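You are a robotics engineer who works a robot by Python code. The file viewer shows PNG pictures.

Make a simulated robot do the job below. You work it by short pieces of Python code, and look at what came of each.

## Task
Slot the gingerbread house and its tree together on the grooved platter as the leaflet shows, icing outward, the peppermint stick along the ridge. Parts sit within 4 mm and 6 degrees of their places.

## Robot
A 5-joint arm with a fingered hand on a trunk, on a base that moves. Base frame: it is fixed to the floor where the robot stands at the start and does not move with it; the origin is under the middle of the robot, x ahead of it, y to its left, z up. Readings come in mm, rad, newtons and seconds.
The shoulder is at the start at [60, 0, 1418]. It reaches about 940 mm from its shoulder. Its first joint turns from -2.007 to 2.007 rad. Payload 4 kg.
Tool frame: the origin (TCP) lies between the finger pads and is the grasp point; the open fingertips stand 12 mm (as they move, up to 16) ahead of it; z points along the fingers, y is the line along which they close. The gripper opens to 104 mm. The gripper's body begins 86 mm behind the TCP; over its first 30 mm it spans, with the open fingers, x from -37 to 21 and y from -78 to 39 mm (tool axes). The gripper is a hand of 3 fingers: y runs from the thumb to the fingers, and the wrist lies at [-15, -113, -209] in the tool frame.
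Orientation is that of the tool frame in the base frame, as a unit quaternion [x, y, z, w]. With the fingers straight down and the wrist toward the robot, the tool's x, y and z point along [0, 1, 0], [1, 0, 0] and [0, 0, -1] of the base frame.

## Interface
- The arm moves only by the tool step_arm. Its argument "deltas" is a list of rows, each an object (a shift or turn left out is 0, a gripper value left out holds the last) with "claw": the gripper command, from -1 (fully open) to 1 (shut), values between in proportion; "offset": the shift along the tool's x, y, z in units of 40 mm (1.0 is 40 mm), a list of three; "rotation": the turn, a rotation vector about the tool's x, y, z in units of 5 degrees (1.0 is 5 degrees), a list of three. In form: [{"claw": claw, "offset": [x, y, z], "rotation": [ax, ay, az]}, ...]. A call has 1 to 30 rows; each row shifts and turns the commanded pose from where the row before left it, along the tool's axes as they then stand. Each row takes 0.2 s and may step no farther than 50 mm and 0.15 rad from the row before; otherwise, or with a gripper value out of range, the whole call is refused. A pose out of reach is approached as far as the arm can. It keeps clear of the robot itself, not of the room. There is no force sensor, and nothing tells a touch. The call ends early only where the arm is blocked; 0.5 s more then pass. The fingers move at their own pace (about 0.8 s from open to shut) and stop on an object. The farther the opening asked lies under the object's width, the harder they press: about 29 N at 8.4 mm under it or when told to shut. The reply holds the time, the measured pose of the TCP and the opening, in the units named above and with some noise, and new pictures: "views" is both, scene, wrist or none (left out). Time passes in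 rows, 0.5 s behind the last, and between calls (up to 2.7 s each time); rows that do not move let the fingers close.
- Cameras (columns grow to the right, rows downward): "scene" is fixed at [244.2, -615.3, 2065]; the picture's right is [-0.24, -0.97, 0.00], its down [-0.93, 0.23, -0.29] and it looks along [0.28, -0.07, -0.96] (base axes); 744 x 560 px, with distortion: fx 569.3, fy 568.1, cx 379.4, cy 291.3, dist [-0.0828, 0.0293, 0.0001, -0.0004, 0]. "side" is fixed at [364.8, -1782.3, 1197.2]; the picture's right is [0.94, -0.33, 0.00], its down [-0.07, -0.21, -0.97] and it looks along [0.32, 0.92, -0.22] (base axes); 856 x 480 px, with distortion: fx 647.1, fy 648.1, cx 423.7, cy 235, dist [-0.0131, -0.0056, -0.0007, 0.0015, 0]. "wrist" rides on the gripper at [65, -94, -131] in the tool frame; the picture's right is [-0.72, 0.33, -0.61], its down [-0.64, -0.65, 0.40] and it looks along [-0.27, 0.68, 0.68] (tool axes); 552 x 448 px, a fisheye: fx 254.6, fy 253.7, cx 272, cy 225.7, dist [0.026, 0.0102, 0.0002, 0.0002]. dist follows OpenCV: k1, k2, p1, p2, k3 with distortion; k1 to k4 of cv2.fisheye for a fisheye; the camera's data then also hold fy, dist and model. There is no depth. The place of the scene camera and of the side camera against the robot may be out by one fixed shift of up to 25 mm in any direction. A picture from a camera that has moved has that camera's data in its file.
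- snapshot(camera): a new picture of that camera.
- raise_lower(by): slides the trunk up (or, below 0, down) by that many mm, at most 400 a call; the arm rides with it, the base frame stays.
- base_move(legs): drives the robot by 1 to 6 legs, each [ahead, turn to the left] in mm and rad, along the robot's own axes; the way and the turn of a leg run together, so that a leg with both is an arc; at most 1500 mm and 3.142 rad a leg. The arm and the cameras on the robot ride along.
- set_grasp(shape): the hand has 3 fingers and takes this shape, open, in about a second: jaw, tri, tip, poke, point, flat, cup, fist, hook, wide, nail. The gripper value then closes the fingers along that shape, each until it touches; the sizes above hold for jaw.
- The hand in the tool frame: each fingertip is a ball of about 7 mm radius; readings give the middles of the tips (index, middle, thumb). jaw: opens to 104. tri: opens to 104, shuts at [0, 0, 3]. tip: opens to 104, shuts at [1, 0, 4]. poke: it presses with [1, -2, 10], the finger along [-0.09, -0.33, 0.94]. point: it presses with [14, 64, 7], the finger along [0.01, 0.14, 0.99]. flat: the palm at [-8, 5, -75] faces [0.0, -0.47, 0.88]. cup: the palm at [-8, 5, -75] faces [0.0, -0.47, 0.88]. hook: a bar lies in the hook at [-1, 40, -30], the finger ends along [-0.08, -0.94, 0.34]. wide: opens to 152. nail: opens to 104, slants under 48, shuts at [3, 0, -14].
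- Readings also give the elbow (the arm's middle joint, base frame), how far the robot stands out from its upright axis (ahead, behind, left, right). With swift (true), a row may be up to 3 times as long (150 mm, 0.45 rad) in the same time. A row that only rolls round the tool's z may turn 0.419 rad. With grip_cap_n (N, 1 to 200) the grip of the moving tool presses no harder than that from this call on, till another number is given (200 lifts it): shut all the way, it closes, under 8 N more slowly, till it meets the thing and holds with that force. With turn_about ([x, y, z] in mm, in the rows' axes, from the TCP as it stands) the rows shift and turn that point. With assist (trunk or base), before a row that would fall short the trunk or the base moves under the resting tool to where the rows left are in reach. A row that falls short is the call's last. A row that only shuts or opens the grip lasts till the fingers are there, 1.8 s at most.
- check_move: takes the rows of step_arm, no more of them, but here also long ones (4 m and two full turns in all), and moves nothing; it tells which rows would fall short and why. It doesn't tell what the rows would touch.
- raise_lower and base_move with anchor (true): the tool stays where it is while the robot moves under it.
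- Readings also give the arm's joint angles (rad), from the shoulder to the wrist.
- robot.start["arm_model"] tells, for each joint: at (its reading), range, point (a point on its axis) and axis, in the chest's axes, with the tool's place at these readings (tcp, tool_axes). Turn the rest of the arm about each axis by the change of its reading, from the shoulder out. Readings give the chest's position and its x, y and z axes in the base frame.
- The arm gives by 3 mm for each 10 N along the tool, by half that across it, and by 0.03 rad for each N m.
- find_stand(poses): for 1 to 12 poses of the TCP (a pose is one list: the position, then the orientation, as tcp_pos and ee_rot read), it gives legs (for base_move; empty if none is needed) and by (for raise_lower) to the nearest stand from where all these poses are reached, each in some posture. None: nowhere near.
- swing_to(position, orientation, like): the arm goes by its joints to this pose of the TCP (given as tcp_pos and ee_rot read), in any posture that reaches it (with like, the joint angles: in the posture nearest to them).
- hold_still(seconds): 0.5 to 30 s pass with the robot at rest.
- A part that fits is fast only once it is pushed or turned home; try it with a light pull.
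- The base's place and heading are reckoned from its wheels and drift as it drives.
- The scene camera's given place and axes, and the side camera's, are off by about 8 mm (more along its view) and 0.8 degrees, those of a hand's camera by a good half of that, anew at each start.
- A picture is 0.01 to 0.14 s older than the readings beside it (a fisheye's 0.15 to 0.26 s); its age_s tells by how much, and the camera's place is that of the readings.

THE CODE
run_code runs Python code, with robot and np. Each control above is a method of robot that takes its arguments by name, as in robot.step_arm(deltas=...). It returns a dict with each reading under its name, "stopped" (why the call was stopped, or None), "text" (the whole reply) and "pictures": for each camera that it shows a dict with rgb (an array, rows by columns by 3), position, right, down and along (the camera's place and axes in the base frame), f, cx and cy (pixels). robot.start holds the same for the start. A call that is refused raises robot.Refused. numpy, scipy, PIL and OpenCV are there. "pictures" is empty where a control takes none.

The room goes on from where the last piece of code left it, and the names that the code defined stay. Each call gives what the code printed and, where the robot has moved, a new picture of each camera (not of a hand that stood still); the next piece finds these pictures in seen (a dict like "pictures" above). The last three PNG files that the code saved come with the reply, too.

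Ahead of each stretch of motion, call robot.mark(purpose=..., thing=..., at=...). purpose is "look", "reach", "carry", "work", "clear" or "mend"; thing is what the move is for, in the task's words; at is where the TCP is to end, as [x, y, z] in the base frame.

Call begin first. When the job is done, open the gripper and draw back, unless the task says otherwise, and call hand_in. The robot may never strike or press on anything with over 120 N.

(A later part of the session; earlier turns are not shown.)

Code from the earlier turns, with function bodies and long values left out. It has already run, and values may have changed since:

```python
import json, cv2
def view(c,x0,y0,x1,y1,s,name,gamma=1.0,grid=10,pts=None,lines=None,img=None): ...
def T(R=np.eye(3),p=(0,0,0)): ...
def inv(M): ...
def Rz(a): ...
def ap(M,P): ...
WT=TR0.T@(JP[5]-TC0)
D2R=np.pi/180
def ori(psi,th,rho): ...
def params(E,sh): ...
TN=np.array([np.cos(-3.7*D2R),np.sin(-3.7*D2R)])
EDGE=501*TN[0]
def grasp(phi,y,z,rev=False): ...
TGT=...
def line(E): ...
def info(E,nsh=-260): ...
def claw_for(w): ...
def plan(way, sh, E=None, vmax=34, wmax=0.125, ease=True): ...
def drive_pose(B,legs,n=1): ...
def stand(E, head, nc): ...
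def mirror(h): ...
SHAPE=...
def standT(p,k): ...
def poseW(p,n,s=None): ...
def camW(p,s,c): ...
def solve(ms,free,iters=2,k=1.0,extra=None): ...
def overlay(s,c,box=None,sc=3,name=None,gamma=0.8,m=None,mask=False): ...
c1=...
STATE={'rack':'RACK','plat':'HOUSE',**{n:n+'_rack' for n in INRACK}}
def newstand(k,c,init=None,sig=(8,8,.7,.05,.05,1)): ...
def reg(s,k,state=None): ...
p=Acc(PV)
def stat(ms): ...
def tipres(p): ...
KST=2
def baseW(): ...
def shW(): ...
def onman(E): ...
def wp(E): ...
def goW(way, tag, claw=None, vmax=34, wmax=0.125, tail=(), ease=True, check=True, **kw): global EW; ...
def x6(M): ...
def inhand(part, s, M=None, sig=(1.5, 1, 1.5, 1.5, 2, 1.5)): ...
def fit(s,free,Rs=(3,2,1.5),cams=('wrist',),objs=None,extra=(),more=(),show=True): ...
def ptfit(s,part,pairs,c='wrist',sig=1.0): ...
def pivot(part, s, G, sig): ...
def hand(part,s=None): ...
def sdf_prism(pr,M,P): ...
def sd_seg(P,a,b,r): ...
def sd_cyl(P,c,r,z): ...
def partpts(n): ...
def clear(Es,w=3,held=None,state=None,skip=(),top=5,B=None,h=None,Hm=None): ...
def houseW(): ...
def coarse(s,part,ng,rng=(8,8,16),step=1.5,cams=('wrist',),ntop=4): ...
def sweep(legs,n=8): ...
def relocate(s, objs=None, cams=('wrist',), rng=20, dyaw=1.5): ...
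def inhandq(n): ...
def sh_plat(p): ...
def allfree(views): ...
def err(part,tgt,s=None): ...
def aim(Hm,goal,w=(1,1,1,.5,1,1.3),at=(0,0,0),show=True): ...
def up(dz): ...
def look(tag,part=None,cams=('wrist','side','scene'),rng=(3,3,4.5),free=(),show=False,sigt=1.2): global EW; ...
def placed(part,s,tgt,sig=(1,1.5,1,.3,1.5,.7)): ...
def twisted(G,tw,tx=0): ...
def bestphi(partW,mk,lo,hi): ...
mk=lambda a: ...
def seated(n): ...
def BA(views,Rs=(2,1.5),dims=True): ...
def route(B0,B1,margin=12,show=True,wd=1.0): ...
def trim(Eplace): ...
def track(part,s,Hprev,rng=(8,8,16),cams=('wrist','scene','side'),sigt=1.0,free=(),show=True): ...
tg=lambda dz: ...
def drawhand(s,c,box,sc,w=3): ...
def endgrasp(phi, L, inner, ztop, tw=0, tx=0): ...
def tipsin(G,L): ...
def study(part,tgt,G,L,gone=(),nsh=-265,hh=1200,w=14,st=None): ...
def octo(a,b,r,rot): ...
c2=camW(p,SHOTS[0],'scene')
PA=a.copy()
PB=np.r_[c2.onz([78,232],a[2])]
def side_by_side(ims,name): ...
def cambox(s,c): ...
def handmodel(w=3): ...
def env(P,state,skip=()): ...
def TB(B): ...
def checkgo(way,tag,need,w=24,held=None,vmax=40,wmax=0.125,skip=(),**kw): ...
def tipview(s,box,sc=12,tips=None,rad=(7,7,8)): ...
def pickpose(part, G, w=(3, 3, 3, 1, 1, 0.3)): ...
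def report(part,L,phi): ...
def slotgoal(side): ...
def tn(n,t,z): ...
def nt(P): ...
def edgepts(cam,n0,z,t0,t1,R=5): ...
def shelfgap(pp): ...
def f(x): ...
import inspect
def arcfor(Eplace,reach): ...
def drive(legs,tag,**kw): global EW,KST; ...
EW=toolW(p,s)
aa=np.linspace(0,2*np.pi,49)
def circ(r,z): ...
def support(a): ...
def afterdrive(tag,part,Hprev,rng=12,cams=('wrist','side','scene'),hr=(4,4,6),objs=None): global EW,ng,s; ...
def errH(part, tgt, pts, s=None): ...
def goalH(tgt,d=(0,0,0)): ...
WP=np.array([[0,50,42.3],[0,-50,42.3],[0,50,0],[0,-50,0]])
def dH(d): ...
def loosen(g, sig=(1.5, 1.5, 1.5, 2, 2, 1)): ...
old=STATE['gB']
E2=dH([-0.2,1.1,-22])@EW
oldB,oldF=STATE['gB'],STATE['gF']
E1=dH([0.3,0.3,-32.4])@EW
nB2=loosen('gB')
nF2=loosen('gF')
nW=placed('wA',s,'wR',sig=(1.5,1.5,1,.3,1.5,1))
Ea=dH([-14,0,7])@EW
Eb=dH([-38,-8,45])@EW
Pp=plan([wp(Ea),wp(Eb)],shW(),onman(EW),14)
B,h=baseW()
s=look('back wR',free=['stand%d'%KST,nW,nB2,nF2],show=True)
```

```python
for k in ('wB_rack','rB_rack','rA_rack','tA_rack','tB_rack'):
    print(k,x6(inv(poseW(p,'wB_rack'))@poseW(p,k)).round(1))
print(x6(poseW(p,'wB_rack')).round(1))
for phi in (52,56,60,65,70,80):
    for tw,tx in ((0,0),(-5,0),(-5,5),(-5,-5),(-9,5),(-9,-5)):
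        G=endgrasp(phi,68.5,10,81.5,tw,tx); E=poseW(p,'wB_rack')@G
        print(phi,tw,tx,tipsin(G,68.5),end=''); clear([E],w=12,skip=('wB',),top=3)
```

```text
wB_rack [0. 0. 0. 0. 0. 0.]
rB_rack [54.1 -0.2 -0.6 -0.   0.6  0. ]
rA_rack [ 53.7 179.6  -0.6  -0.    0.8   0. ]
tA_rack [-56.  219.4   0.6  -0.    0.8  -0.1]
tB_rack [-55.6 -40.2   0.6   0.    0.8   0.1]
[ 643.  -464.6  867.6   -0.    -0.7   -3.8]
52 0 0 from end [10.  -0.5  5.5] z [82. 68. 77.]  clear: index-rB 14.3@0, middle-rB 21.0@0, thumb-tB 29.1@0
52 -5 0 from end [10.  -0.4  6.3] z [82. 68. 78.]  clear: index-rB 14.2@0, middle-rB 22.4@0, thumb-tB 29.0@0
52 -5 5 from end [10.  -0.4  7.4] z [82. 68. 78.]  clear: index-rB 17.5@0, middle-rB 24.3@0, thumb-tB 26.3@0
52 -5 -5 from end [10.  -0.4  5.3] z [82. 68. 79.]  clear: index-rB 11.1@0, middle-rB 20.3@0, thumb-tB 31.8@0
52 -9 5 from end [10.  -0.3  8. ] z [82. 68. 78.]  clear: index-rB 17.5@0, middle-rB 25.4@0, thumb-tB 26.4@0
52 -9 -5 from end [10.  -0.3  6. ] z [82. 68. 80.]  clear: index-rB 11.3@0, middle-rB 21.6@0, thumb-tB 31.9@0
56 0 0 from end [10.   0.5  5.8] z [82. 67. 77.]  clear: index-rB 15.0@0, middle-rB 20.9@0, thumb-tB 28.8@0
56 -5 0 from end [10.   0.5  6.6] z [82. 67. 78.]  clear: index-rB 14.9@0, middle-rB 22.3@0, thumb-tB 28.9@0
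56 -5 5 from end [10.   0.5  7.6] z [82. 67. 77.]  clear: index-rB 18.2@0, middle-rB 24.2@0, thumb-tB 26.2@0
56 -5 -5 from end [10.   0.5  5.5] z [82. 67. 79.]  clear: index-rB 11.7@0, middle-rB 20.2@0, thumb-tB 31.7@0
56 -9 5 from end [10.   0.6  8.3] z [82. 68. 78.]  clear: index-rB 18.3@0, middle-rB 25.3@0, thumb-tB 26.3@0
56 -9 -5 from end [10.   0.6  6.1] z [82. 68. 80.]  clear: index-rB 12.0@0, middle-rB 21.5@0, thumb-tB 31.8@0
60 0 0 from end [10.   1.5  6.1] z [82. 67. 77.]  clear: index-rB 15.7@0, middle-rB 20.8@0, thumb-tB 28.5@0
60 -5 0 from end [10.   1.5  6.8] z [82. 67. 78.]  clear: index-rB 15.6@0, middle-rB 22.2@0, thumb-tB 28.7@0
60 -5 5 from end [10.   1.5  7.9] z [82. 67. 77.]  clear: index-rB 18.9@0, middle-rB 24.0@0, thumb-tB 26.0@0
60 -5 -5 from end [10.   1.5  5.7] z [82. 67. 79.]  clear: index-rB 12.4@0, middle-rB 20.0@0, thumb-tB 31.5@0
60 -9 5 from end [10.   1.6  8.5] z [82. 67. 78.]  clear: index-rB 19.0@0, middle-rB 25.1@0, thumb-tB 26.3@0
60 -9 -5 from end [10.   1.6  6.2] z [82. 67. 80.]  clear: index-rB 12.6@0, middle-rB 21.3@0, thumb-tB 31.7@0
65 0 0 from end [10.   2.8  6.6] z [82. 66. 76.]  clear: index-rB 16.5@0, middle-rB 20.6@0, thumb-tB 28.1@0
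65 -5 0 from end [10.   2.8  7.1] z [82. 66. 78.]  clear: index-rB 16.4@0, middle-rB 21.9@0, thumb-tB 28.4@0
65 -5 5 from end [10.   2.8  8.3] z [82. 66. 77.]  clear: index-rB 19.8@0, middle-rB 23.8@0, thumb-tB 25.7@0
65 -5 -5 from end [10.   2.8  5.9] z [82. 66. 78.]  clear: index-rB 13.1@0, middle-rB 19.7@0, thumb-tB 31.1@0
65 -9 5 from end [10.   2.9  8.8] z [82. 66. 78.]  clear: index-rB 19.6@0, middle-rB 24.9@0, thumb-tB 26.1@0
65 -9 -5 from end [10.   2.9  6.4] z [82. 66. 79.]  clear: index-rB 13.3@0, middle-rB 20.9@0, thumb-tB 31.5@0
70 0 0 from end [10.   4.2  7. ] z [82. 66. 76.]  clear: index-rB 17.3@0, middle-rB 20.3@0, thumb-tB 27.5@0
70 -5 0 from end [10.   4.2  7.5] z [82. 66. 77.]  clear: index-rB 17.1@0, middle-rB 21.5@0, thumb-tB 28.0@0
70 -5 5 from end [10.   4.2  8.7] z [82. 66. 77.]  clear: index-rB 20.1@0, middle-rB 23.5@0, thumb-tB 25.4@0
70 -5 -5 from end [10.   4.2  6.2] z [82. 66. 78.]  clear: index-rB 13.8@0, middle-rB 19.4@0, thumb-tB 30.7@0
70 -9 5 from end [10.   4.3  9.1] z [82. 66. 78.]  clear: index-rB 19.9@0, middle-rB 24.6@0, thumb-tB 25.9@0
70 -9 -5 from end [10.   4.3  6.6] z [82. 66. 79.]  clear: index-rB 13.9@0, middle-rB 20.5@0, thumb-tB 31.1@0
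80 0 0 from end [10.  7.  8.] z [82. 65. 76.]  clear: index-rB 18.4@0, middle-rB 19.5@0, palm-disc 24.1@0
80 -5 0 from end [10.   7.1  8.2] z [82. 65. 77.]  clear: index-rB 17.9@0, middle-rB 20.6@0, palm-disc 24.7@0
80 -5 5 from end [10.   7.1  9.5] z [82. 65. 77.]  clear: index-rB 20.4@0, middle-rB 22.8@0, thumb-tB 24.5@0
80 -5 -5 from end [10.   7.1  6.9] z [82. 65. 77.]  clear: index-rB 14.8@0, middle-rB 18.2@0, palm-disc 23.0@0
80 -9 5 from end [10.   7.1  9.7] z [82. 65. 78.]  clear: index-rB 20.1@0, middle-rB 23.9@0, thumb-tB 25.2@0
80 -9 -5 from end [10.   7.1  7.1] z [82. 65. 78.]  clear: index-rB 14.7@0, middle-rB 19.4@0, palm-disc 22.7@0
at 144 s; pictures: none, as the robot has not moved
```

```python
TGT['wL']=slotgoal(1)
st={k:v for k,v in STATE.items() if k!='wB'}
def q(E,w,hh=1100,nsh=-205):
    w_,d_=line(E); r=(w_[:2]@TN-EDGE-nsh)/(d_@TN)
    Hp,Hr,Hn=handmodel(w); P=ap(E,Hp); out={}
    for o,d in env(P,st,()).items():
        d=d-Hr; i=np.argmin(d); out[o]=(d[i],Hn[i])
    L=sorted(out.items(),key=lambda a:a[1][0])[:3]
    return r,' '.join('%s-%s %.1f'%(v[1],o,v[0]) for o,v in L)
for phi in (25,30,35,40,45):
    for y in (5,15,22,28,33):
        G=grasp(phi,y,0); tp=ap(G,[[6,8,3],[-11,8,3]]); G=T(p=[0,0,80-tp[:,2].max()])@G
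        E=houseW()@TGT['wL']@G; r,t=q(E,6); r,t2=q(E,14)
        print(phi,y,'reach %.0f wz %.0f'%(r,line(E)[0][2]),t,'|',t2)
```

```text
slots [-48.92  55.95  60.37] [49.53 55.62 60.43]
25 5 reach 904 wz 1134 middle-gF 3.1 index-gB 27.8 middle-plat 65.8 | middle-gF 2.8 index-gB 27.8 middle-plat 65.8
25 15 reach 921 wz 1134 middle-gF 11.2 index-gB 17.8 middle-plat 65.5 | middle-gF 11.1 index-gB 17.8 middle-plat 65.5
25 22 reach 933 wz 1134 index-gB 10.8 palm-gF 17.0 middle-plat 62.5 | index-gB 10.8 middle-gF 17.0 middle-plat 62.5
25 28 reach 943 wz 1134 index-gB 4.8 palm-gF 20.8 middle-plat 60.4 | index-gB 4.8 palm-gF 20.8 middle-plat 60.4
25 33 reach 951 wz 1134 index-gB -0.2 palm-gF 24.3 middle-plat 59.0 | index-gB -0.2 palm-gF 24.3 middle-plat 59.0
30 5 reach 798 wz 1123 middle-gF -2.3 index-gB 27.8 middle-plat 64.5 | middle-gF -2.6 index-gB 27.8 middle-plat 64.5
30 15 reach 814 wz 1123 middle-gF 5.2 index-gB 17.8 middle-plat 64.0 | middle-gF 5.0 index-gB 17.8 middle-plat 64.0
30 22 reach 824 wz 1123 middle-gF 10.4 index-gB 10.8 middle-plat 61.0 | middle-gF 10.4 index-gB 10.8 middle-plat 61.0
30 28 reach 834 wz 1123 index-gB 4.8 palm-gF 13.8 middle-plat 58.9 | index-gB 4.8 palm-gF 13.8 middle-plat 58.9
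30 33 reach 841 wz 1123 index-gB -0.2 palm-gF 16.6 middle-plat 57.6 | index-gB -0.2 palm-gF 16.6 middle-plat 57.6
35 5 reach 722 wz 1112 middle-gF -7.6 index-gB 27.8 middle-plat 63.2 | middle-gF -7.8 index-gB 27.8 middle-plat 63.2
35 15 reach 737 wz 1112 middle-gF -0.8 index-gB 17.8 middle-plat 62.6 | middle-gF -1.0 index-gB 17.8 middle-plat 62.6
35 22 reach 747 wz 1112 palm-gF 3.5 index-gB 10.8 middle-plat 59.6 | palm-gF 3.5 index-gB 10.8 middle-plat 59.6
35 28 reach 755 wz 1112 index-gB 4.8 palm-gF 5.9 middle-plat 57.5 | index-gB 4.8 palm-gF 5.9 middle-plat 57.5
35 33 reach 762 wz 1112 index-gB -0.2 palm-gF 8.0 middle-plat 56.2 | index-gB -0.2 palm-gF 8.0 middle-plat 56.2
40 5 reach 666 wz 1099 middle-gF -11.6 index-gB 27.9 middle-plat 62.1 | middle-gF -11.6 index-gB 27.9 middle-plat 62.1
40 15 reach 679 wz 1099 middle-gF -6.6 index-gB 17.9 middle-plat 61.2 | middle-gF -6.8 index-gB 17.9 middle-plat 61.2
40 22 reach 689 wz 1099 palm-gF -2.5 index-gB 10.9 middle-plat 58.2 | palm-gF -2.5 index-gB 10.9 middle-plat 58.2
40 28 reach 697 wz 1099 palm-gF -1.8 index-gB 4.9 middle-plat 56.2 | palm-gF -1.8 index-gB 4.9 middle-plat 56.2
40 33 reach 704 wz 1099 palm-gF -0.6 index-gB -0.1 middle-plat 54.9 | palm-gF -0.6 index-gB -0.1 middle-plat 54.9
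45 5 reach 622 wz 1085 middle-gF -9.7 index-gB 28.1 middle-plat 61.0 | middle-gF -9.7 index-gB 28.1 middle-plat 61.0
45 15 reach 635 wz 1085 middle-gF -11.0 index-gB 18.1 middle-plat 59.8 | middle-gF -11.0 index-gB 18.1 middle-plat 59.8
45 22 reach 644 wz 1085 middle-gF -7.9 index-gB 11.1 middle-plat 56.9 | middle-gF -7.9 index-gB 11.1 middle-plat 56.9
45 28 reach 652 wz 1085 palm-gF -8.7 index-gB 5.1 middle-plat 54.9 | palm-gF -8.7 index-gB 5.1 middle-plat 54.9
45 33 reach 659 wz 1085 palm-gF -8.7 index-gB 0.1 middle-plat 53.6 | palm-gF -8.7 index-gB 0.1 middle-plat 53.6
at 144 s; pictures: none, as the robot has not moved
```

```python
for phi in (52,56,60,64,68,75,85):
    for tw,tx in ((0,0),(-3,2),(4,0),(-6,0),(0,5),(0,-5)):
        G=endgrasp(phi,68.5,9.5,81.5,tw,tx); E=houseW()@TGT['wL']@G; r,t=q(E,6)
        print(phi,tw,tx,tipsin(G,68.5),'reach %.0f wz %.0f'%(r,line(E)[0][2]),t)
Hp,Hr,Hn=handmodel(14); c=camW(p,s,'side'); P=ap(EW,Hp); uv=c.proj(P); dist=(P-c.pos)@c.R[:,2] if c.R.shape==(3,3) else None
o=view(c,300,100,480,270,6,None,gamma=0.7)
for u,r_,P_ in zip(uv,Hr,P):
    rad=r_*647/np.linalg.norm(P_-c.pos)*6
    cv2.circle(o,(int((u[0]-300)*6),int((u[1]-100)*6)),int(rad),(0,255,0),1)
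side_by_side([o,view(c,300,100,480,270,6,None,gamma=0.7)],'/tmp/h.png')
```

```text
52 0 0 from end [ 9.5 -1.   5. ] z [82. 68. 77.] reach 490 wz 1066 index-gF -0.2 ring-rB 23.7 middle-plat 53.2
52 -3 2 from end [ 9.5 -1.   5.9] z [82. 68. 78.] reach 519 wz 1068 index-gF -0.1 ring-rB 25.6 wrist-rA 51.4
52 4 0 from end [ 9.5 -0.9  4.4] z [82. 68. 77.] reach 476 wz 1059 index-gF -0.2 ring-rB 19.0 wrist-rA 51.8
52 -6 0 from end [ 9.5 -0.9  6. ] z [82. 68. 79.] reach 511 wz 1076 index-gF -0.1 ring-rB 30.2 middle-plat 53.3
52 0 5 from end [ 9.5 -1.   6.1] z [82. 68. 77.] reach 536 wz 1059 index-gF -0.1 ring-rB 19.7 wrist-rA 39.9
52 0 -5 from end [ 9.5 -1.   4. ] z [82. 68. 78.] reach 453 wz 1072 index-gF -0.2 palm-rB 26.6 middle-plat 53.2
56 0 0 from end [ 9.5 -0.   5.3] z [82. 67. 77.] reach 472 wz 1053 index-gF -0.2 ring-rB 13.6 wrist-rA 47.2
56 -3 2 from end [9.5 0.  6.2] z [82. 67. 77.] reach 498 wz 1056 index-gF -0.1 ring-rB 15.6 wrist-rA 43.6
56 4 0 from end [9.5 0.  4.7] z [82. 67. 76.] reach 460 wz 1046 index-gF -0.2 ring-rB 8.9 wrist-rA 45.0
56 -6 0 from end [9.5 0.  6.2] z [82. 67. 78.] reach 489 wz 1063 index-gF -0.1 ring-rB 20.2 wrist-rA 52.1
56 0 5 from end [ 9.5 -0.   6.4] z [82. 67. 76.] reach 515 wz 1046 index-gF -0.1 ring-rB 9.7 wrist-rA 31.8
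56 0 -5 from end [ 9.5 -0.   4.2] z [82. 67. 78.] reach 438 wz 1058 index-gF -0.2 ring-rB 17.0 middle-plat 52.3
60 0 0 from end [9.5 1.  5.6] z [82. 67. 77.] reach 457 wz 1039 index-gF -0.2 ring-rB 3.3 wrist-rA 40.9
60 -3 2 from end [9.5 1.  6.5] z [82. 67. 77.] reach 480 wz 1043 index-gF -0.1 ring-rB 5.4 wrist-rA 36.4
60 4 0 from end [9.5 1.  5.1] z [82. 67. 76.] reach 447 wz 1032 ring-rB -1.1 index-gF -0.2 wrist-rA 39.3
60 -6 0 from end [9.5 1.  6.4] z [82. 67. 78.] reach 471 wz 1051 index-gF -0.1 ring-rB 10.0 wrist-rA 44.9
60 0 5 from end [9.5 1.  6.8] z [82. 67. 76.] reach 498 wz 1034 ring-rB -0.3 index-gF -0.1 wrist-rA 24.6
60 0 -5 from end [9.5 1.  4.5] z [82. 67. 77.] reach 425 wz 1044 index-gF -0.2 ring-rB 6.7 middle-plat 51.6
64 0 0 from end [9.5 2.  6. ] z [82. 66. 77.] reach 444 wz 1026 ring-rB -6.9 index-gF -0.2 wrist-rA 35.6
64 -3 2 from end [9.5 2.1 6.8] z [82. 66. 77.] reach 466 wz 1030 ring-rB -4.9 index-gF -0.1 wrist-rA 30.3
64 4 0 from end [9.5 2.1 5.5] z [82. 66. 76.] reach 436 wz 1018 ring-rB -11.2 index-gF -0.2 wrist-rA 34.8
64 -6 0 from end [9.5 2.1 6.7] z [82. 66. 78.] reach 456 wz 1037 ring-rB -0.3 index-gF -0.1 wrist-rA 38.6
64 0 5 from end [9.5 2.  7.1] z [82. 66. 76.] reach 484 wz 1021 ring-rB -10.6 index-gF -0.1 wrist-rA 18.5
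64 0 -5 from end [9.5 2.  4.8] z [82. 66. 77.] reach 414 wz 1030 ring-rB -3.2 index-gF -0.2 middle-plat 50.9
68 0 0 from end [9.5 3.1 6.3] z [82. 66. 76.] reach 435 wz 1012 ring-rB -12.0 index-gF -0.2 wrist-rA 31.7
68 -3 2 from end [9.5 3.1 7.1] z [82. 66. 77.] reach 454 wz 1016 ring-rB -12.0 index-gF -0.1 wrist-rA 25.4
68 4 0 from end [9.5 3.1 5.9] z [82. 66. 75.] reach 428 wz 1004 ring-rB -12.1 index-gF -0.2 wrist-rA 31.8
68 -6 0 from end [9.5 3.2 6.9] z [82. 66. 78.] reach 444 wz 1023 ring-rB -9.6 index-gF -0.1 wrist-rA 33.5
68 0 5 from end [9.5 3.1 7.5] z [82. 66. 76.] reach 473 wz 1007 ring-rB -12.1 index-gF -0.1 wrist-rA 14.0
68 0 -5 from end [9.5 3.1 5.1] z [82. 66. 77.] reach 405 wz 1015 ring-rB -10.4 index-gF -0.2 wrist-rA 49.5
75 0 0 from end [9.5 5.1 7. ] z [82. 65. 76.] reach 423 wz 986 ring-rB -12.7 index-gF -0.2 wrist-rA 28.9
75 -3 2 from end [9.5 5.1 7.7] z [82. 65. 77.] reach 440 wz 992 ring-rB -12.6 index-gF -0.1 wrist-rA 21.0
75 4 0 from end [9.5 5.1 6.7] z [82. 65. 75.] reach 418 wz 978 ring-rB -12.3 index-gF -0.2 wrist-rA 30.7
75 -6 0 from end [9.5 5.1 7.4] z [82. 65. 78.] reach 428 wz 998 ring-rB -12.6 index-gF -0.1 wrist-rA 28.2
75 0 5 from end [9.5 5.1 8.2] z [82. 65. 76.] reach 459 wz 983 ring-rB -12.3 index-gF -0.1 wrist-rA 10.7
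75 0 -5 from end [9.5 5.1 5.7] z [82. 65. 76.] reach 395 wz 989 ring-rB -12.6 index-gF -0.2 wrist-tB 41.0
85 0 0 from end [9.5 8.  8. ] z [82. 65. 76.] reach 416 wz 949 ring-rB -12.4 index-gF -0.2 wrist-rack 21.6
85 -3 2 from end [9.5 8.  8.6] z [82. 65. 76.] reach 430 wz 955 ring-rB -12.5 index-gF -0.1 wrist-rA 21.9
85 4 0 from end [9.5 8.  7.9] z [82. 65. 75.] reach 414 wz 941 ring-rB -12.8 index-gF -0.2 wrist-rack 14.2
85 -6 0 from end [9.5 8.  8.1] z [82. 65. 77.] reach 417 wz 962 ring-rB -12.7 index-gF -0.1 wrist-rA 28.5
85 0 5 from end [9.5 8.  9.3] z [82. 65. 75.] reach 451 wz 948 ring-rB -12.8 thumb-gF -0.5 wrist-rA 11.8
85 0 -5 from end [9.5 8.  6.7] z [82. 65. 76.] reach 389 wz 950 ring-rB -12.6 index-gF -0.2 wrist-rack 22.3
at 144 s; pictures: none, as the robot has not moved
```

View /tmp/h.png

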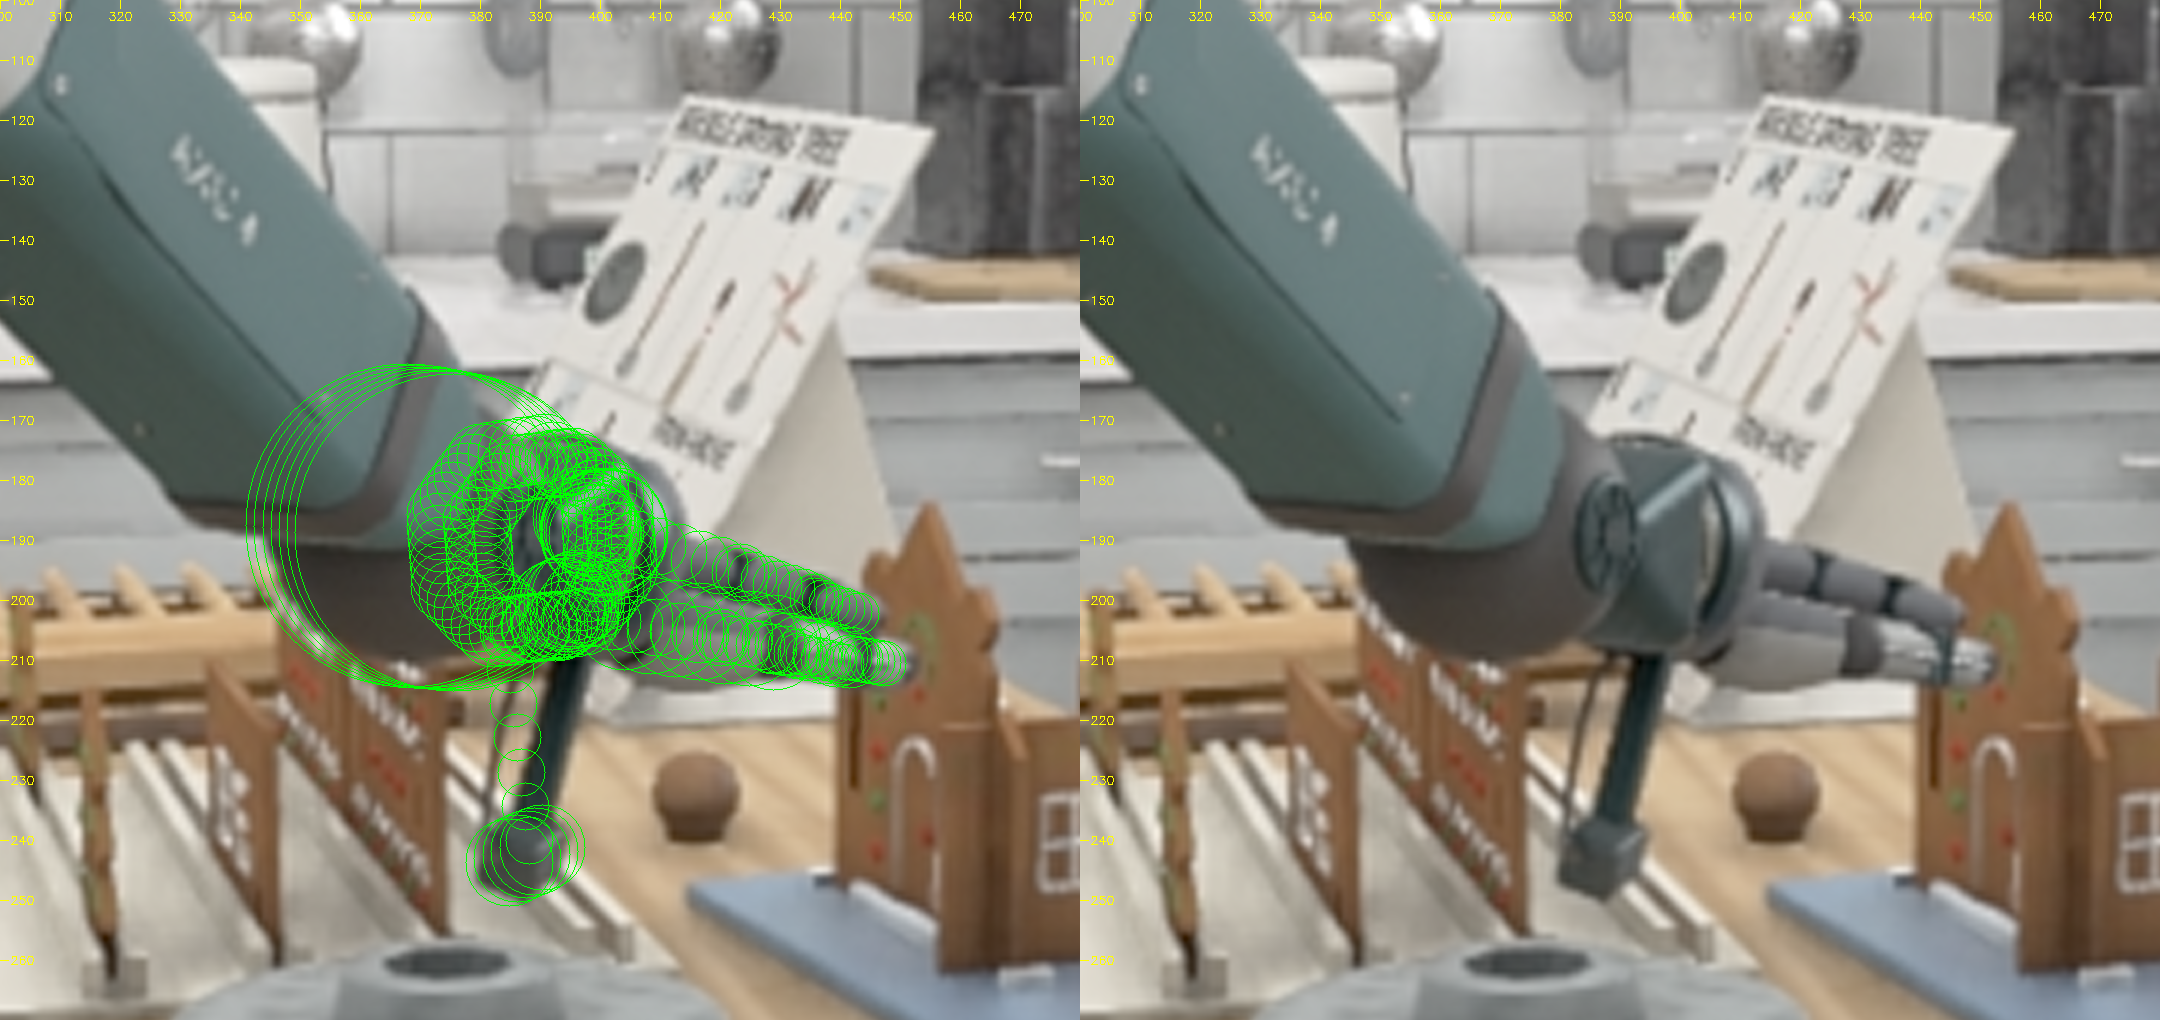

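```python
print(PA,PB,PA[:2]@TN-EDGE,PB[:2]@TN-EDGE)
B,h=baseW(); Cm=T(Rz(B[2]),[B[0],B[1],0])
def box(x0,x1,y,z): return ap(Cm,[[x0,-y,z],[x1,-y,z],[x1,y,z],[x0,y,z],[x0,-y,z]])
def circ(r,z): return np.c_[B[0]+r*np.cos(aa),B[1]+r*np.sin(aa),np.full(49,z)]
L=[(circ(200,h-100),(0,255,0)),(circ(250,h-100),(255,0,0)),(circ(200,h-200),(0,255,255))]
o1=view(camW(p,s,'scene'),450,300,744,560,3,None,lines=L); o2=view(camW(p,s,'side'),0,220,260,480,3,None,lines=L)
side_by_side([o1,o2],'/tmp/c.png')
```

```text
[475.183 -90.525 896.456] [880.124 -81.603 896.456] -19.92116363123324 383.5996426987871
at 144 s; pictures: c.png
```

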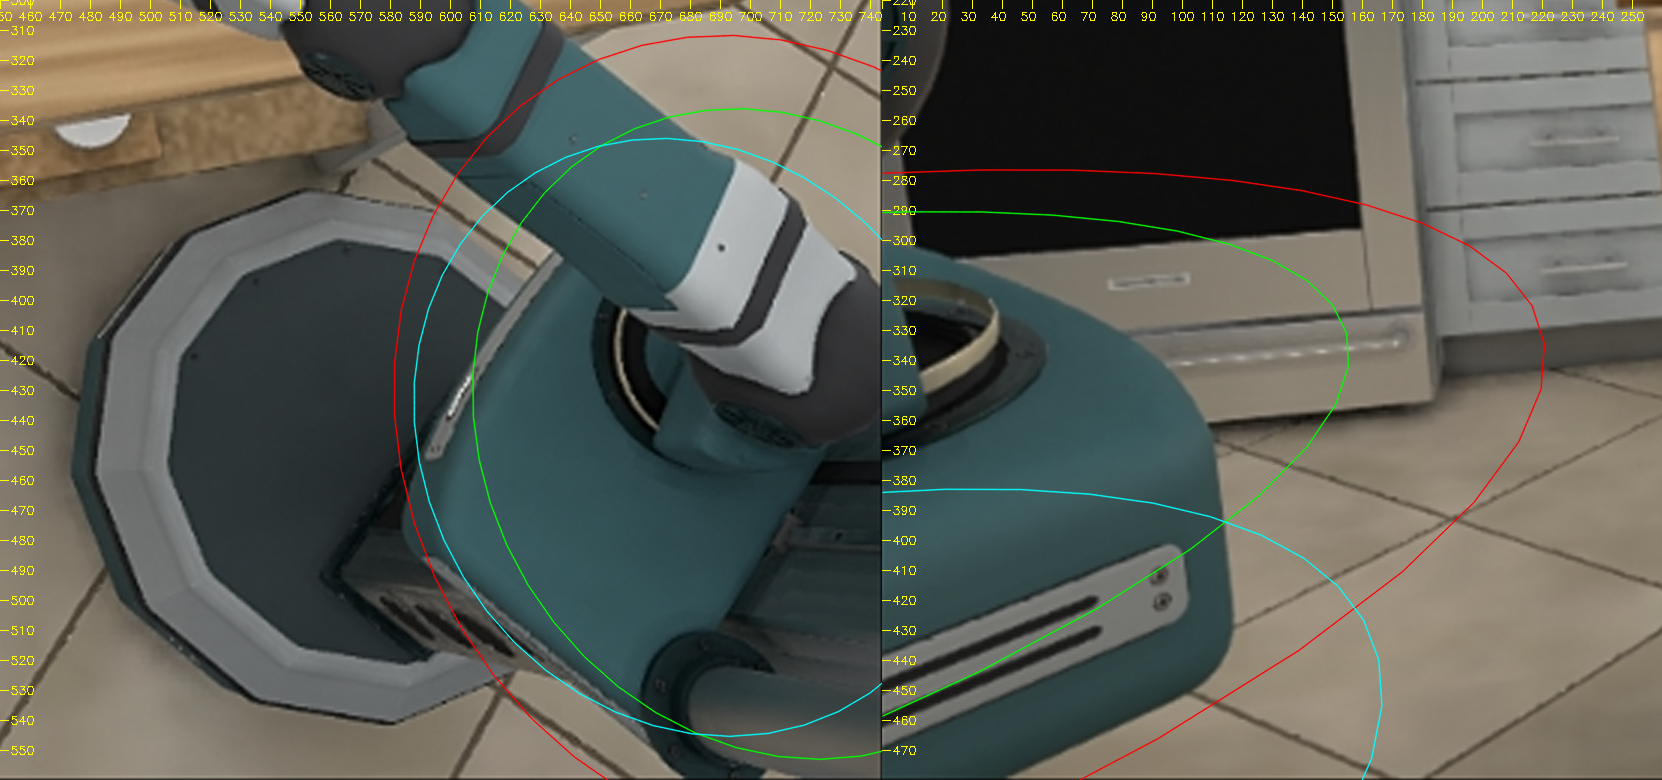

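```python
seated(nW)
GwB=endgrasp(57,68.5,12.6,81,-2,2); print(tipsin(GwB,68.5))
Epick=poseW(p,'wB_rack')@GwB; print(info(Epick,-310)); B,h=baseW()
for hd in (80,86,92):
    B1=stand(Epick,hd*D2R,-310); print(B1.round(2),end=' '); legs=route(B,B1)
def ride(E,B0,B1): return T(Rz(B1[2]),[B1[0],B1[1],0])@inv(T(Rz(B0[2]),[B0[0],B0[1],0]))@E
def armpose(psi,r,wz,th,rho,sh=None):
    # tool pose with the wrist r from the shoulder along world azimuth psi, at height wz
    sh=shW() if sh is None else sh; R=ori(psi*D2R,th*D2R,rho*D2R); w=np.r_[sh[:2]+r*np.array([np.cos(psi*D2R),np.sin(psi*D2R)]),wz]; return T(R,w-R@WT)
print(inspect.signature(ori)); Et=armpose(43,500,1100,120,60); print(np.round(np.array(params(Et,shW()))/D2R,1),line(Et))
```

```text
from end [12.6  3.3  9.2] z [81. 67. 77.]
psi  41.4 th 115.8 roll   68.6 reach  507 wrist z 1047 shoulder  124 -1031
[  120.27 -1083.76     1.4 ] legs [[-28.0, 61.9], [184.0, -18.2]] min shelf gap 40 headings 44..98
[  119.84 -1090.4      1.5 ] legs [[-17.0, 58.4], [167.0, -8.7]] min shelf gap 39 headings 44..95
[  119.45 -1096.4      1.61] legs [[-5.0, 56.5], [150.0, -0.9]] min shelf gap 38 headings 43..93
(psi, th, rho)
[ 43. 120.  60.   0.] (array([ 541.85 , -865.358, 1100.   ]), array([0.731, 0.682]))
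at 144 s; pictures: none, as the robot has not moved
```

```python
B1=stand(Epick,88*D2R,-310); legs=route(B,B1)
robot.mark(purpose='reach',thing='second side wall',at=[float(a) for a in (inv(standT(p,KST))@Epick)[:3,3]])
Ea=armpose(40,560,1110,106,-62); Eb=armpose(14,400,1160,116,68.6)
Pp=plan([wp(Ea),wp(Eb)],shW(),onman(EW),42,0.14); print(len(Pp)); c1=clear(Pp,w=16,B=B,h=h)
M0=inv(T(Rz(B[2]),[B[0],B[1],0]))@Eb; c2=clear([T(Rz(a),[x,y,0])@M0 for x,y,a in drive_pose(B,legs,10)],w=16)
assert c1>15 and c2>40
r=goW([Ea,Eb],'arm for wB',claw=claw_for(24),vmax=42,wmax=0.14)
r=drive(legs,'drive wB')
s=afterdrive('stand wB',None,None,rng=14)
print(baseW()); Epick=poseW(p,'wB_rack')@GwB; aim(inv(GwB),poseW(p,'wB_rack'),w=(3,3,3,1,1,.3),at=GwB[:3,3])
overlay(s,'wrist',None,2,'/tmp/o1.png')
```

```text
legs [[-12.0, 57.9], [160.0, -6.2]] min shelf gap 38 headings 44..94
22
Traceback (most recent call last):
  File "code96", line 4, in <module>
    Pp=plan([wp(Ea),wp(Eb)],shW(),onman(EW),42,0.14); print(len(Pp)); c1=clear(Pp,w=16,B=B,h=h)
                                                                         ~~~~~^^^^^^^^^^^^^^^^^
  File "code31", line 43, in clear
    for o,d in env(P,state,skip).items():
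               ~~~^^^^^^^^^^^^^^
  File "code59", line 13, in env
    M=poseW(p,pn,SHOTS[-1]) if isinstance(pn,str) else pn; o[n]=np.min([sdf_prism(pr,M,P) for pr in SHAPE[n](p)],0)
                                                                                                    ~~~~~~~~^^^
TypeError: box() takes 4 positional arguments but 6 were given
at 144 s; pictures: none, as the robot has not moved
```

```python
import linecache,re
src={k:''.join(v[2]) for k,v in linecache.cache.items() if str(k).startswith('code') and len(v)==4}
print(len(src),sorted(src,key=lambda a:int(a[4:]))[:100])
for k,t in src.items():
    for nm in ('box','q','circ','dH','errH','goalH','loosen','ride','armpose','arcfor','afterdrive'):
        for m in re.finditer(r'^(def %s\(.*|%s *= *lambda.*)'%(nm,nm),t,re.M): print(k,t[m.start():m.start()+330].split('\ndef ')[0],'\n--')
```

```text
98 ['code0', 'code1', 'code2', 'code3', 'code4', 'code5', 'code6', 'code7', 'code8', 'code9', 'code10', 'code11', 'code12', 'code13', 'code14', 'code15', 'code16', 'code17', 'code18', 'code19', 'code20', 'code21', 'code22', 'code23', 'code24', 'code25', 'code26', 'code27', 'code28', 'code29', 'code30', 'code31', 'code32', 'code33', 'code34', 'code35', 'code36', 'code37', 'code38', 'code39', 'code40', 'code41', 'code42', 'code43', 'code44', 'code45', 'code46', 'code47', 'code48', 'code49', 'code50', 'code51', 'code52', 'code53', 'code54', 'code55', 'code56', 'code57', 'code58', 'code59', 'code60', 'code61', 'code62', 'code63', 'code64', 'code65', 'code66', 'code67', 'code68', 'code69', 'code70', 'code71', 'code72', 'code73', 'code74', 'code75', 'code76', 'code77', 'code78', 'code79', 'code80', 'code81', 'code82', 'code83', 'code84', 'code85', 'code86', 'code87', 'code88', 'code89', 'code90', 'code91', 'code92',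 'code93', 'code94', 'code95', 'code96', 'code97']
code23 def box(x0,x1,y0,y1,z0,z1): return ([[(y0,z0),(y1,z0),(y1,z1),(y0,z1)]],x0,x1,None)
MX=T(Rz(-np.pi/2))   # prism local y -> object X, local x -> object -Y 
--
code75 def arcfor(Eplace,reach):
    B,h=baseW(); w,d=line(Eplace); tgt=w[:2]-reach*d
    def f(x):
        e=drive_pose(B,[x])[-1]; return e[:2]+60*np.array([np.cos(e[2]),np.sin(e[2])])-tgt
    x=least_squares(f,[20,0.0],x_scale=[60,1]).x; pp=drive_pose(B,[x],8)
    print('reach',reach,'arc',round(x[0],1),round(x[1]/D2R,1),'res',f(x). 
--
code79 def circ(r,z): return np.c_[B[0]+r*np.cos(aa),B[1]+r*np.sin(aa),np.full(49,z)]
hv=np.array([np.cos(B[2]),np.sin(B[2]),0]); lv=np.array([-hv[1],hv[0],0]); B3=np.r_[B[:2],0]
o=view(c,400,300,744,560,3.5,'/tmp/b.png',gamma=0.7,lines=[(circ(287,0),(0,255,0)),(circ(287,250),(255,0,0)),(np.array([B3+326*lv+80*hv+[0,0,80],B3+326*lv-80* 
--
code83 def afterdrive(tag,part,Hprev,rng=12,cams=('wrist','side','scene'),hr=(4,4,6),objs=None):
    global EW,s,ng
    EW=standT(p,KST)@pose(CUR); s=reg(shot(tag),KST); fr=['stand%d'%KST]
    if part: ng=track(part,s,Hprev,rng=hr,cams=('wrist',),show=False); fr.append(ng)
    relocate(s,objs=objs,rng=rng); fit(s,fr,cams=cams); EW=tool 
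--
code84 def errH(part,tgt,pts,s=None):
    # offsets of part points from their places, house axes
    s=s or SHOTS[-1]; A=inv(houseW())@poseW(p,s['state'][part],s); return (ap(A,pts)-ap(TGT[tgt],pts)) 
--
code84 def goalH(tgt,d=(0,0,0)): return houseW()@T(p=d)@TGT[tgt]
WP=np.array([[0,50,42.3],[0,-50,42.3],[0,50,0],[0,-50,0]]); print(ap(TGT['wR'],WP).round(1))
E1=aim(hand('wA'),goalH('wR',(0,-8,103)),w=(3,3,3,2,2,1),at=(0,0,20))
Em=aim(hand('wA'),goalH('wR',(-14,-22,116)),w=(3,3,3,2,2,1),at=(0,0,20),show=False)
r=checkgo([Em,E1],'over w 
--
code86 def dH(d): return T(p=houseW()[:3,:3]@np.array(d,float))
E1=dH([0,-0.6,-41.5])@EW
r=checkgo([E1],'lower wR',-0.3,w=6,held='wA',vmax=8,tail=[None,None])
s=look('lower wR',part='wA',free=['stand%d'%KST],show=True)
report('wA',68.5,-68); print(err('wA','wR').round(2)); print(errH('wA','wR',WP).round(2))
side_by_side([overlay(s,'sid 
--
code87 def loosen(g,sig=(1.5,1.5,1.5,2,2,1)):
    # a fresh pose variable for a standing part that may have been nudged
    M=inv(houseW())@poseW(p,STATE[g]); n='%s_q%d'%(g,len(SHOTS)); addpose(n,'HOUSE',M,sig); return n
nB2=loosen('gB'); old=STATE['gB']; STATE['gB']=nB2
s=look('square wR',part='wA',free=['stand%d'%KST,nB2],show=True)
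 
--
code92 def q(E,w,hh=1100,nsh=-205):
    w_,d_=line(E); r=(w_[:2]@TN-EDGE-nsh)/(d_@TN)
    Hp,Hr,Hn=handmodel(w); P=ap(E,Hp); out={}
    for o,d in env(P,st,()).items():
        d=d-Hr; i=np.argmin(d); out[o]=(d[i],Hn[i])
    L=sorted(out.items(),key=lambda a:a[1][0])[:3]
    return r,' '.join('%s-%s %.1f'%(v[1],o,v[0]) for o,v in L)
fo 
--
code94 def box(x0,x1,y,z): return ap(Cm,[[x0,-y,z],[x1,-y,z],[x1,y,z],[x0,y,z],[x0,-y,z]]) 
--
code94 def circ(r,z): return np.c_[B[0]+r*np.cos(aa),B[1]+r*np.sin(aa),np.full(49,z)]
L=[(circ(200,h-100),(0,255,0)),(circ(250,h-100),(255,0,0)),(circ(200,h-200),(0,255,255))]
o1=view(camW(p,s,'scene'),450,300,744,560,3,None,lines=L); o2=view(camW(p,s,'side'),0,220,260,480,3,None,lines=L)
side_by_side([o1,o2],'/tmp/c.png')
 
--
code95 def ride(E,B0,B1): return T(Rz(B1[2]),[B1[0],B1[1],0])@inv(T(Rz(B0[2]),[B0[0],B0[1],0]))@E 
--
code95 def armpose(psi,r,wz,th,rho,sh=None):
    # tool pose with the wrist r from the shoulder along world azimuth psi, at height wz
    sh=shW() if sh is None else sh; R=ori(psi*D2R,th*D2R,rho*D2R); w=np.r_[sh[:2]+r*np.array([np.cos(psi*D2R),np.sin(psi*D2R)]),wz]; return T(R,w-R@WT)
print(inspect.signature(ori)); Et=armpose(43,500,11 
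--
at 144 s; pictures: none, as the robot has not moved
```

```python
def box(x0,x1,y0,y1,z0,z1): return ([[(y0,z0),(y1,z0),(y1,z1),(y0,z1)]],x0,x1,None)
import dis,types,builtins
def gl(co):
    S={i.argval for i in dis.get_instructions(co) if i.opname=='LOAD_GLOBAL'}
    for k_ in co.co_consts:
        if isinstance(k_,types.CodeType): S|=gl(k_)
    return S
use={}
fs=[(n_,f_) for n_,f_ in list(globals().items()) if isinstance(f_,types.FunctionType) and f_.__code__.co_filename.startswith('code')]+[('SHAPE',f_) for f_ in SHAPE.values()]
for n_,f_ in fs:
    for g_ in gl(f_.__code__): use.setdefault(g_,set()).add(n_)
print({g_:sorted(v)[:3] for g_,v in use.items() if not hasattr(builtins,g_) and len(g_)<=4 and not callable(globals().get(g_))})
print(sorted(n_ for n_,f_ in fs))
```

```text
{'cv2': ['crop', 'drawhand', 'rect'], 'np': ['BA', 'SHAPE', 'T'], 'TC0': ['fk'], 'JP': ['fk'], 'IDX': ['fk', 'q5'], 'Q0': ['fk'], 'TR0': ['fk'], 'JA': ['fk'], 'OBS': ['res'], 'KN': ['res', 'tipres'], 'cams': ['res'], 'R00': ['ori', 'params', 'poseof'], 'WT': ['_hm', 'armpose', 'ik'], 'L2': ['ik'], 'A2': ['ik'], 'L1': ['ik'], 'A1': ['ik'], 'D2R': ['aim', 'arcfor', 'armpose'], 'RACK': ['inrack'], 'AT': ['_hm', 'line', 'plan'], 'TN': ['env', 'info', 'line'], 'EDGE': ['env', 'info', 'nt'], 'LOG': ['rec', 'shot'], 'CUR': ['afterdrive', 'base_now', 'mkrows'], 'S': ['shot'], 'LIM': ['feasible'], 'HE': ['wcam'], 'CN': ['reg'], 'E0': ['tipres'], 'KST': ['afterdrive', 'baseW', 'drive'], 'EW': ['checkgo', 'goW', 'look'], 'PV': ['allfree', 'fit', 'look'], 'STK': ['env'], 'PB': ['env'], 'KNOB': ['env'], 'PA': ['env'], 'DISC': ['env'], 'NOMP': ['coarse', 'inhandq'], 'TGT': ['err', 'errH', 'goalH'], 'Hm': ['tg'], 'PR': ['seated'], 'DIMS': ['BA'], 'Z': ['octo', 'tipview'], 'TT': ['edgepts', 'nt', 'tn'],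 'B': ['circ'], 'aa': ['circ'], 's': ['afterdrive'], 'ng': ['afterdrive'], 'st': ['q'], 'dis': ['gl']}
['BA', 'Rx', 'Ry', 'Rz', 'SHAPE', 'SHAPE', 'SHAPE', 'SHAPE', 'SHAPE', 'SHAPE', 'SHAPE', 'SHAPE', 'SHAPE', 'SHAPE', 'T', 'TB', '_hm', 'afterdrive', 'aim', 'allfree', 'ap', 'arcfor', 'armpose', 'baseW', 'base_now', 'bestphi', 'biarc', 'box', 'camT', 'cambox', 'checkgo', 'chest_from', 'circ', 'claw_for', 'clear', 'coarse', 'crop', 'csc', 'csd', 'cw', 'dH', 'drawhand', 'drive', 'drive_pose', 'edgepts', 'endgrasp', 'env', 'err', 'errH', 'f', 'feasible', 'fit', 'fk', 'gl', 'go', 'goW', 'goalH', 'grasp', 'hand', 'handmodel', 'houseW', 'ik', 'info', 'inhand', 'inhandq', 'inrack', 'inv', 'line', 'look', 'loosen', 'meanT', 'mk', 'mkrows', 'newstand', 'nt', 'octo', 'onman', 'ori', 'orth', 'params', 'partpts', 'pert', 'pickpose', 'pivot', 'placed', 'plan', 'pose', 'poseof', 'ptfit', 'q', 'q5', 'rec', 'rect', 'reg', 'relocate', 'report', 'res', 'ride', 'route', 'rowsto', 'rrect', 'run', 'rv', 'sc2', 'sd2', 'sd_cyl', 'sd_seg', 'sdf_prism', 'seated', 'shW', 'sh_now', 'sh_plat', 'shelfgap', 'shot', 'shoulder', 'side_by_side', 'slotgoal', 'snap', 'stand', 'stat', 'study', 'support', 'sweep', 'tg', 'tipres', 'tipsin', 'tipview', 'tn', 'track', 'tri', 'trim', 'twisted', 'up', 'view', 'wcam', 'wp', 'wrap', 'x6']
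at 144 s; pictures: none, as the robot has not moved
```

```python
B,h=baseW()
Pp=plan([wp(Ea),wp(Eb)],shW(),onman(EW),42,0.14); print(len(Pp)); c1=clear(Pp,w=16,B=B,h=h)
M0=inv(T(Rz(B[2]),[B[0],B[1],0]))@Eb; c2=clear([T(Rz(a),[x,y,0])@M0 for x,y,a in drive_pose(B,legs,10)],w=16)
assert c1>15 and c2>40
r=goW([Ea,Eb],'arm for wB',claw=claw_for(24),vmax=42,wmax=0.14)
r=drive(legs,'drive wB')
s=afterdrive('stand wB',None,None,rng=14)
print(baseW()); Epick=poseW(p,'wB_rack')@GwB; aim(inv(GwB),poseW(p,'wB_rack'),w=(3,3,3,1,1,.3),at=GwB[:3,3])
overlay(s,'wrist',None,2,'/tmp/o1.png')
```

```text
22
  clear: index-wA 43.0@0, middle-gF 46.8@0, index-gF 50.2@0, middle-wA 50.7@0, thumb-wA 55.7@0
  clear: middle-leaflet 131.4@0, index-leaflet 135.4@0, middle-disc 148.8@4, thumb-leaflet 158.4@0, index-disc 160.3@4
rows 22 joint margins [1.57 0.66 0.44 1.56 1.69] max wrist dist 620 off 0.00 deg
arm for wB t 148.6 stop None tcp [747.7, -1028.4, 1057.9] w 24.5 q [ 0.389  0.349  2.129 -0.459  1.199] base [114.7, -1254.1, 0.644] chest [116.8, -1255.6, 1109.5]
  reading - plan (tool axes) mm [-0.7  1.2 -0.8] deg [-0.09  0.35 -0.02] tips [[5.5, 18.7, 3.8], [-11.4, 18.6, 4.1], [-0.3, -19.6, 3.3]]
drive wB t 153.0 stop None tcp [312.5, -464.9, 1058.0] w 24.5 q [ 0.389  0.351  2.128 -0.459  1.196] base [103.3, -1098.7, 1.558] chest [105.8, -1102.0, 1108.5]
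relocate [ 0.46 -2.   -2.    0.  ] 675
stand wB/wr n481 0.24
   d_49 [-0.38  0.03  0.23  0.04 -0.08  0.03] +- [0.53 0.6  0.57 0.1  0.05 0.09]
   stand9 [15.47 13.57 -0.31 -0.03  0.01 -0.75] +- [1.64 1.23 0.44 0.03 0.04 0.13]
stand wB/wr n483 0.24 | stand wB/si n900 0.20 | stand wB/sc n1368 0.16
   d_49 [-0.38  0.03  0.23  0.04 -0.08  0.03] +- [0.53 0.6  0.57 0.1  0.05 0.09]
   stand9 [15.49 13.58 -0.31 -0.03  0.01 -0.75] +- [1.64 1.23 0.44 0.03 0.04 0.13]
(array([  121.52 , -1087.8  ,     1.542]), np.float64(1108.188593251723))
  best reachable error [-0.    0.    0.   -0.01 -0.01 -0.19]
at 153 s; pictures: scene, wrist, side, o1.png
```

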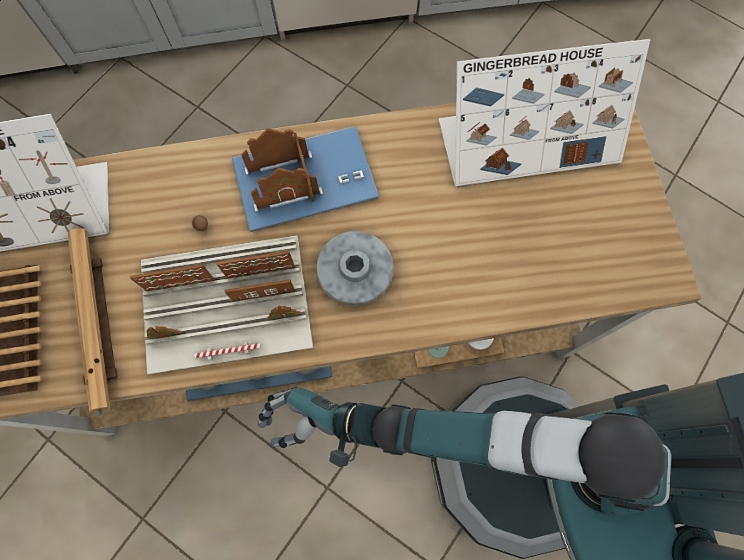

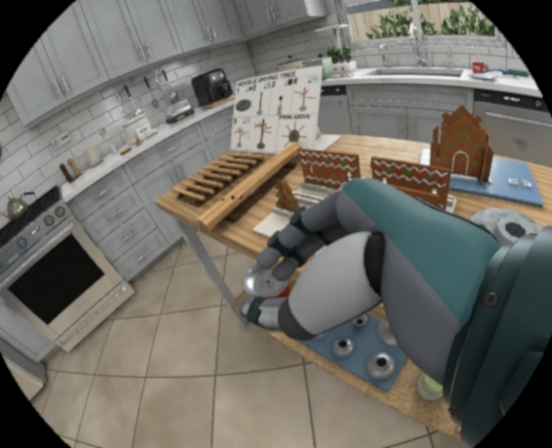

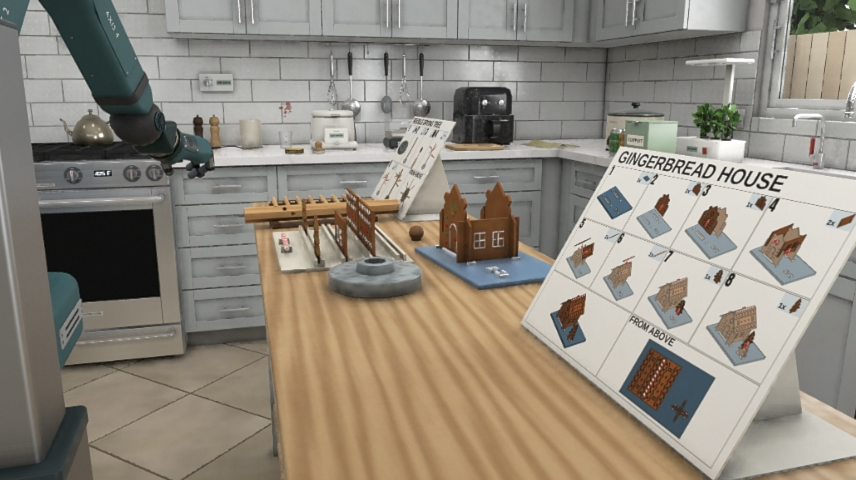

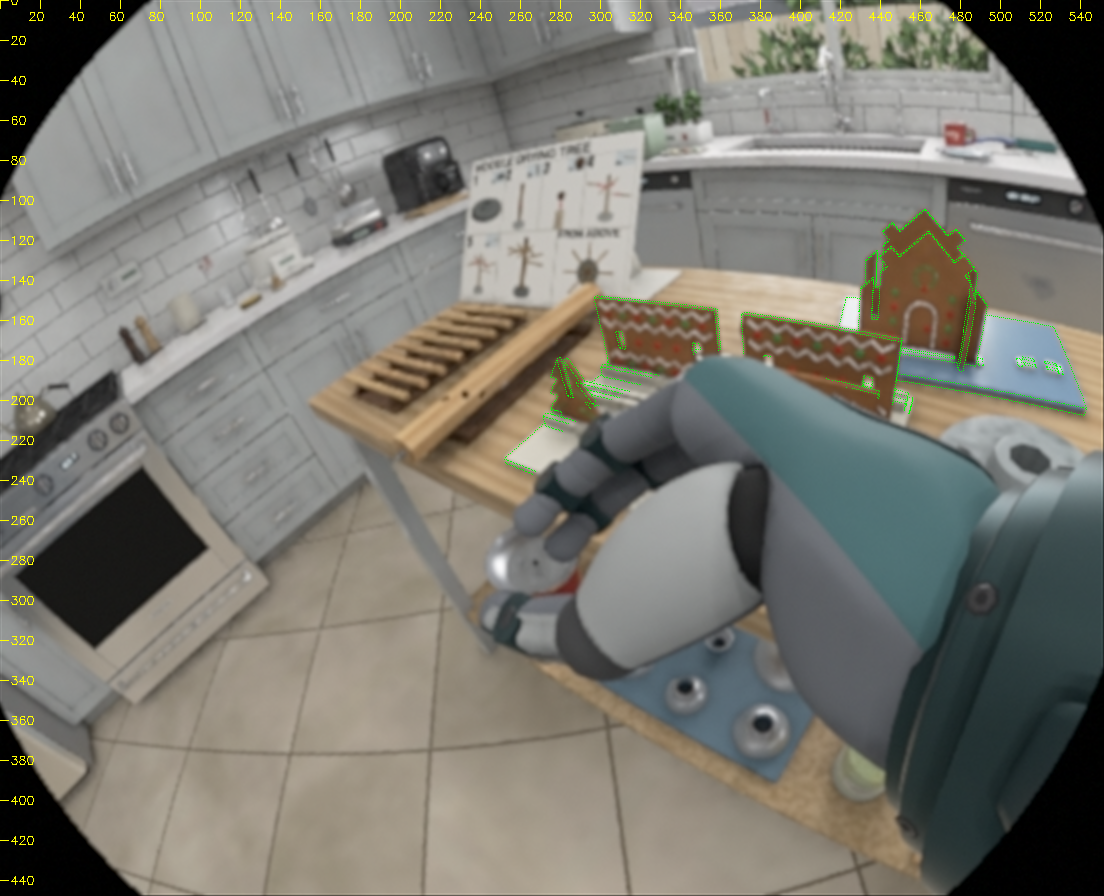

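```python
Eg=pickpose('wB',GwB); Epre=Eg@T(p=[0,0,-30]); Em=T(p=[-25,-8,42])@Eg@T(p=[0,0,-45])
r=checkgo([Em,Epre],'pre wB',6,w=24,vmax=44,tail=[None,None])
s=look('pre wB',free=['stand%d'%KST],show=True)
Eg=pickpose('wB',GwB); print((inv(EW)@Eg)[:3,3].round(2))
overlay(s,'wrist',(130,130,400,400),4,'/tmp/o1.png')
```

```text
best reachable error [-0.    0.    0.   -0.01 -0.01 -0.19]
  clear: thumb-wB 16.4@9, index-wB 16.5@9, middle-wB 19.5@9, index-rB 23.2@9, middle-rB 29.9@9
rows 10 joint margins [1.11 0.63 0.38 1.49 1.81] max wrist dist 488 off 0.00 deg
pre wB t 155.4 stop None tcp [612.5, -555.1, 962.3] w 24.5 q [ 0.845  0.74   1.799 -0.524  1.182] base [103.3, -1098.8, 1.558] chest [105.9, -1101.8, 1108.5]
  reading - plan (tool axes) mm [ 1.6 -0.1  2.5] deg [-0.07  0.15 -0.  ] tips [[5.5, 18.7, 3.8], [-11.4, 18.6, 4.1], [-0.3, -19.6, 3.3]]
pre wB/wr n1350 0.17 | pre wB/si n805 0.19 | pre wB/sc n1340 0.16
   d_50 [ 0.41  0.05 -0.29  0.05 -0.06  0.04] +- [0.5  0.6  0.56 0.1  0.04 0.07]
   stand9 [16.07 11.8   0.35  0.02 -0.01 -0.72] +- [1.36 1.32 0.42 0.03 0.04 0.12]
  tool against plan [ 2.09  0.24  2.55  0.02  0.11 -0.05] d [ 0.41  0.05 -0.29  0.05 -0.06  0.04]
  best reachable error [-0.    0.    0.   -0.   -0.   -0.03]
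[-1.71 -1.07 30.08]
at 155 s; pictures: scene, wrist, side, o1.png
```

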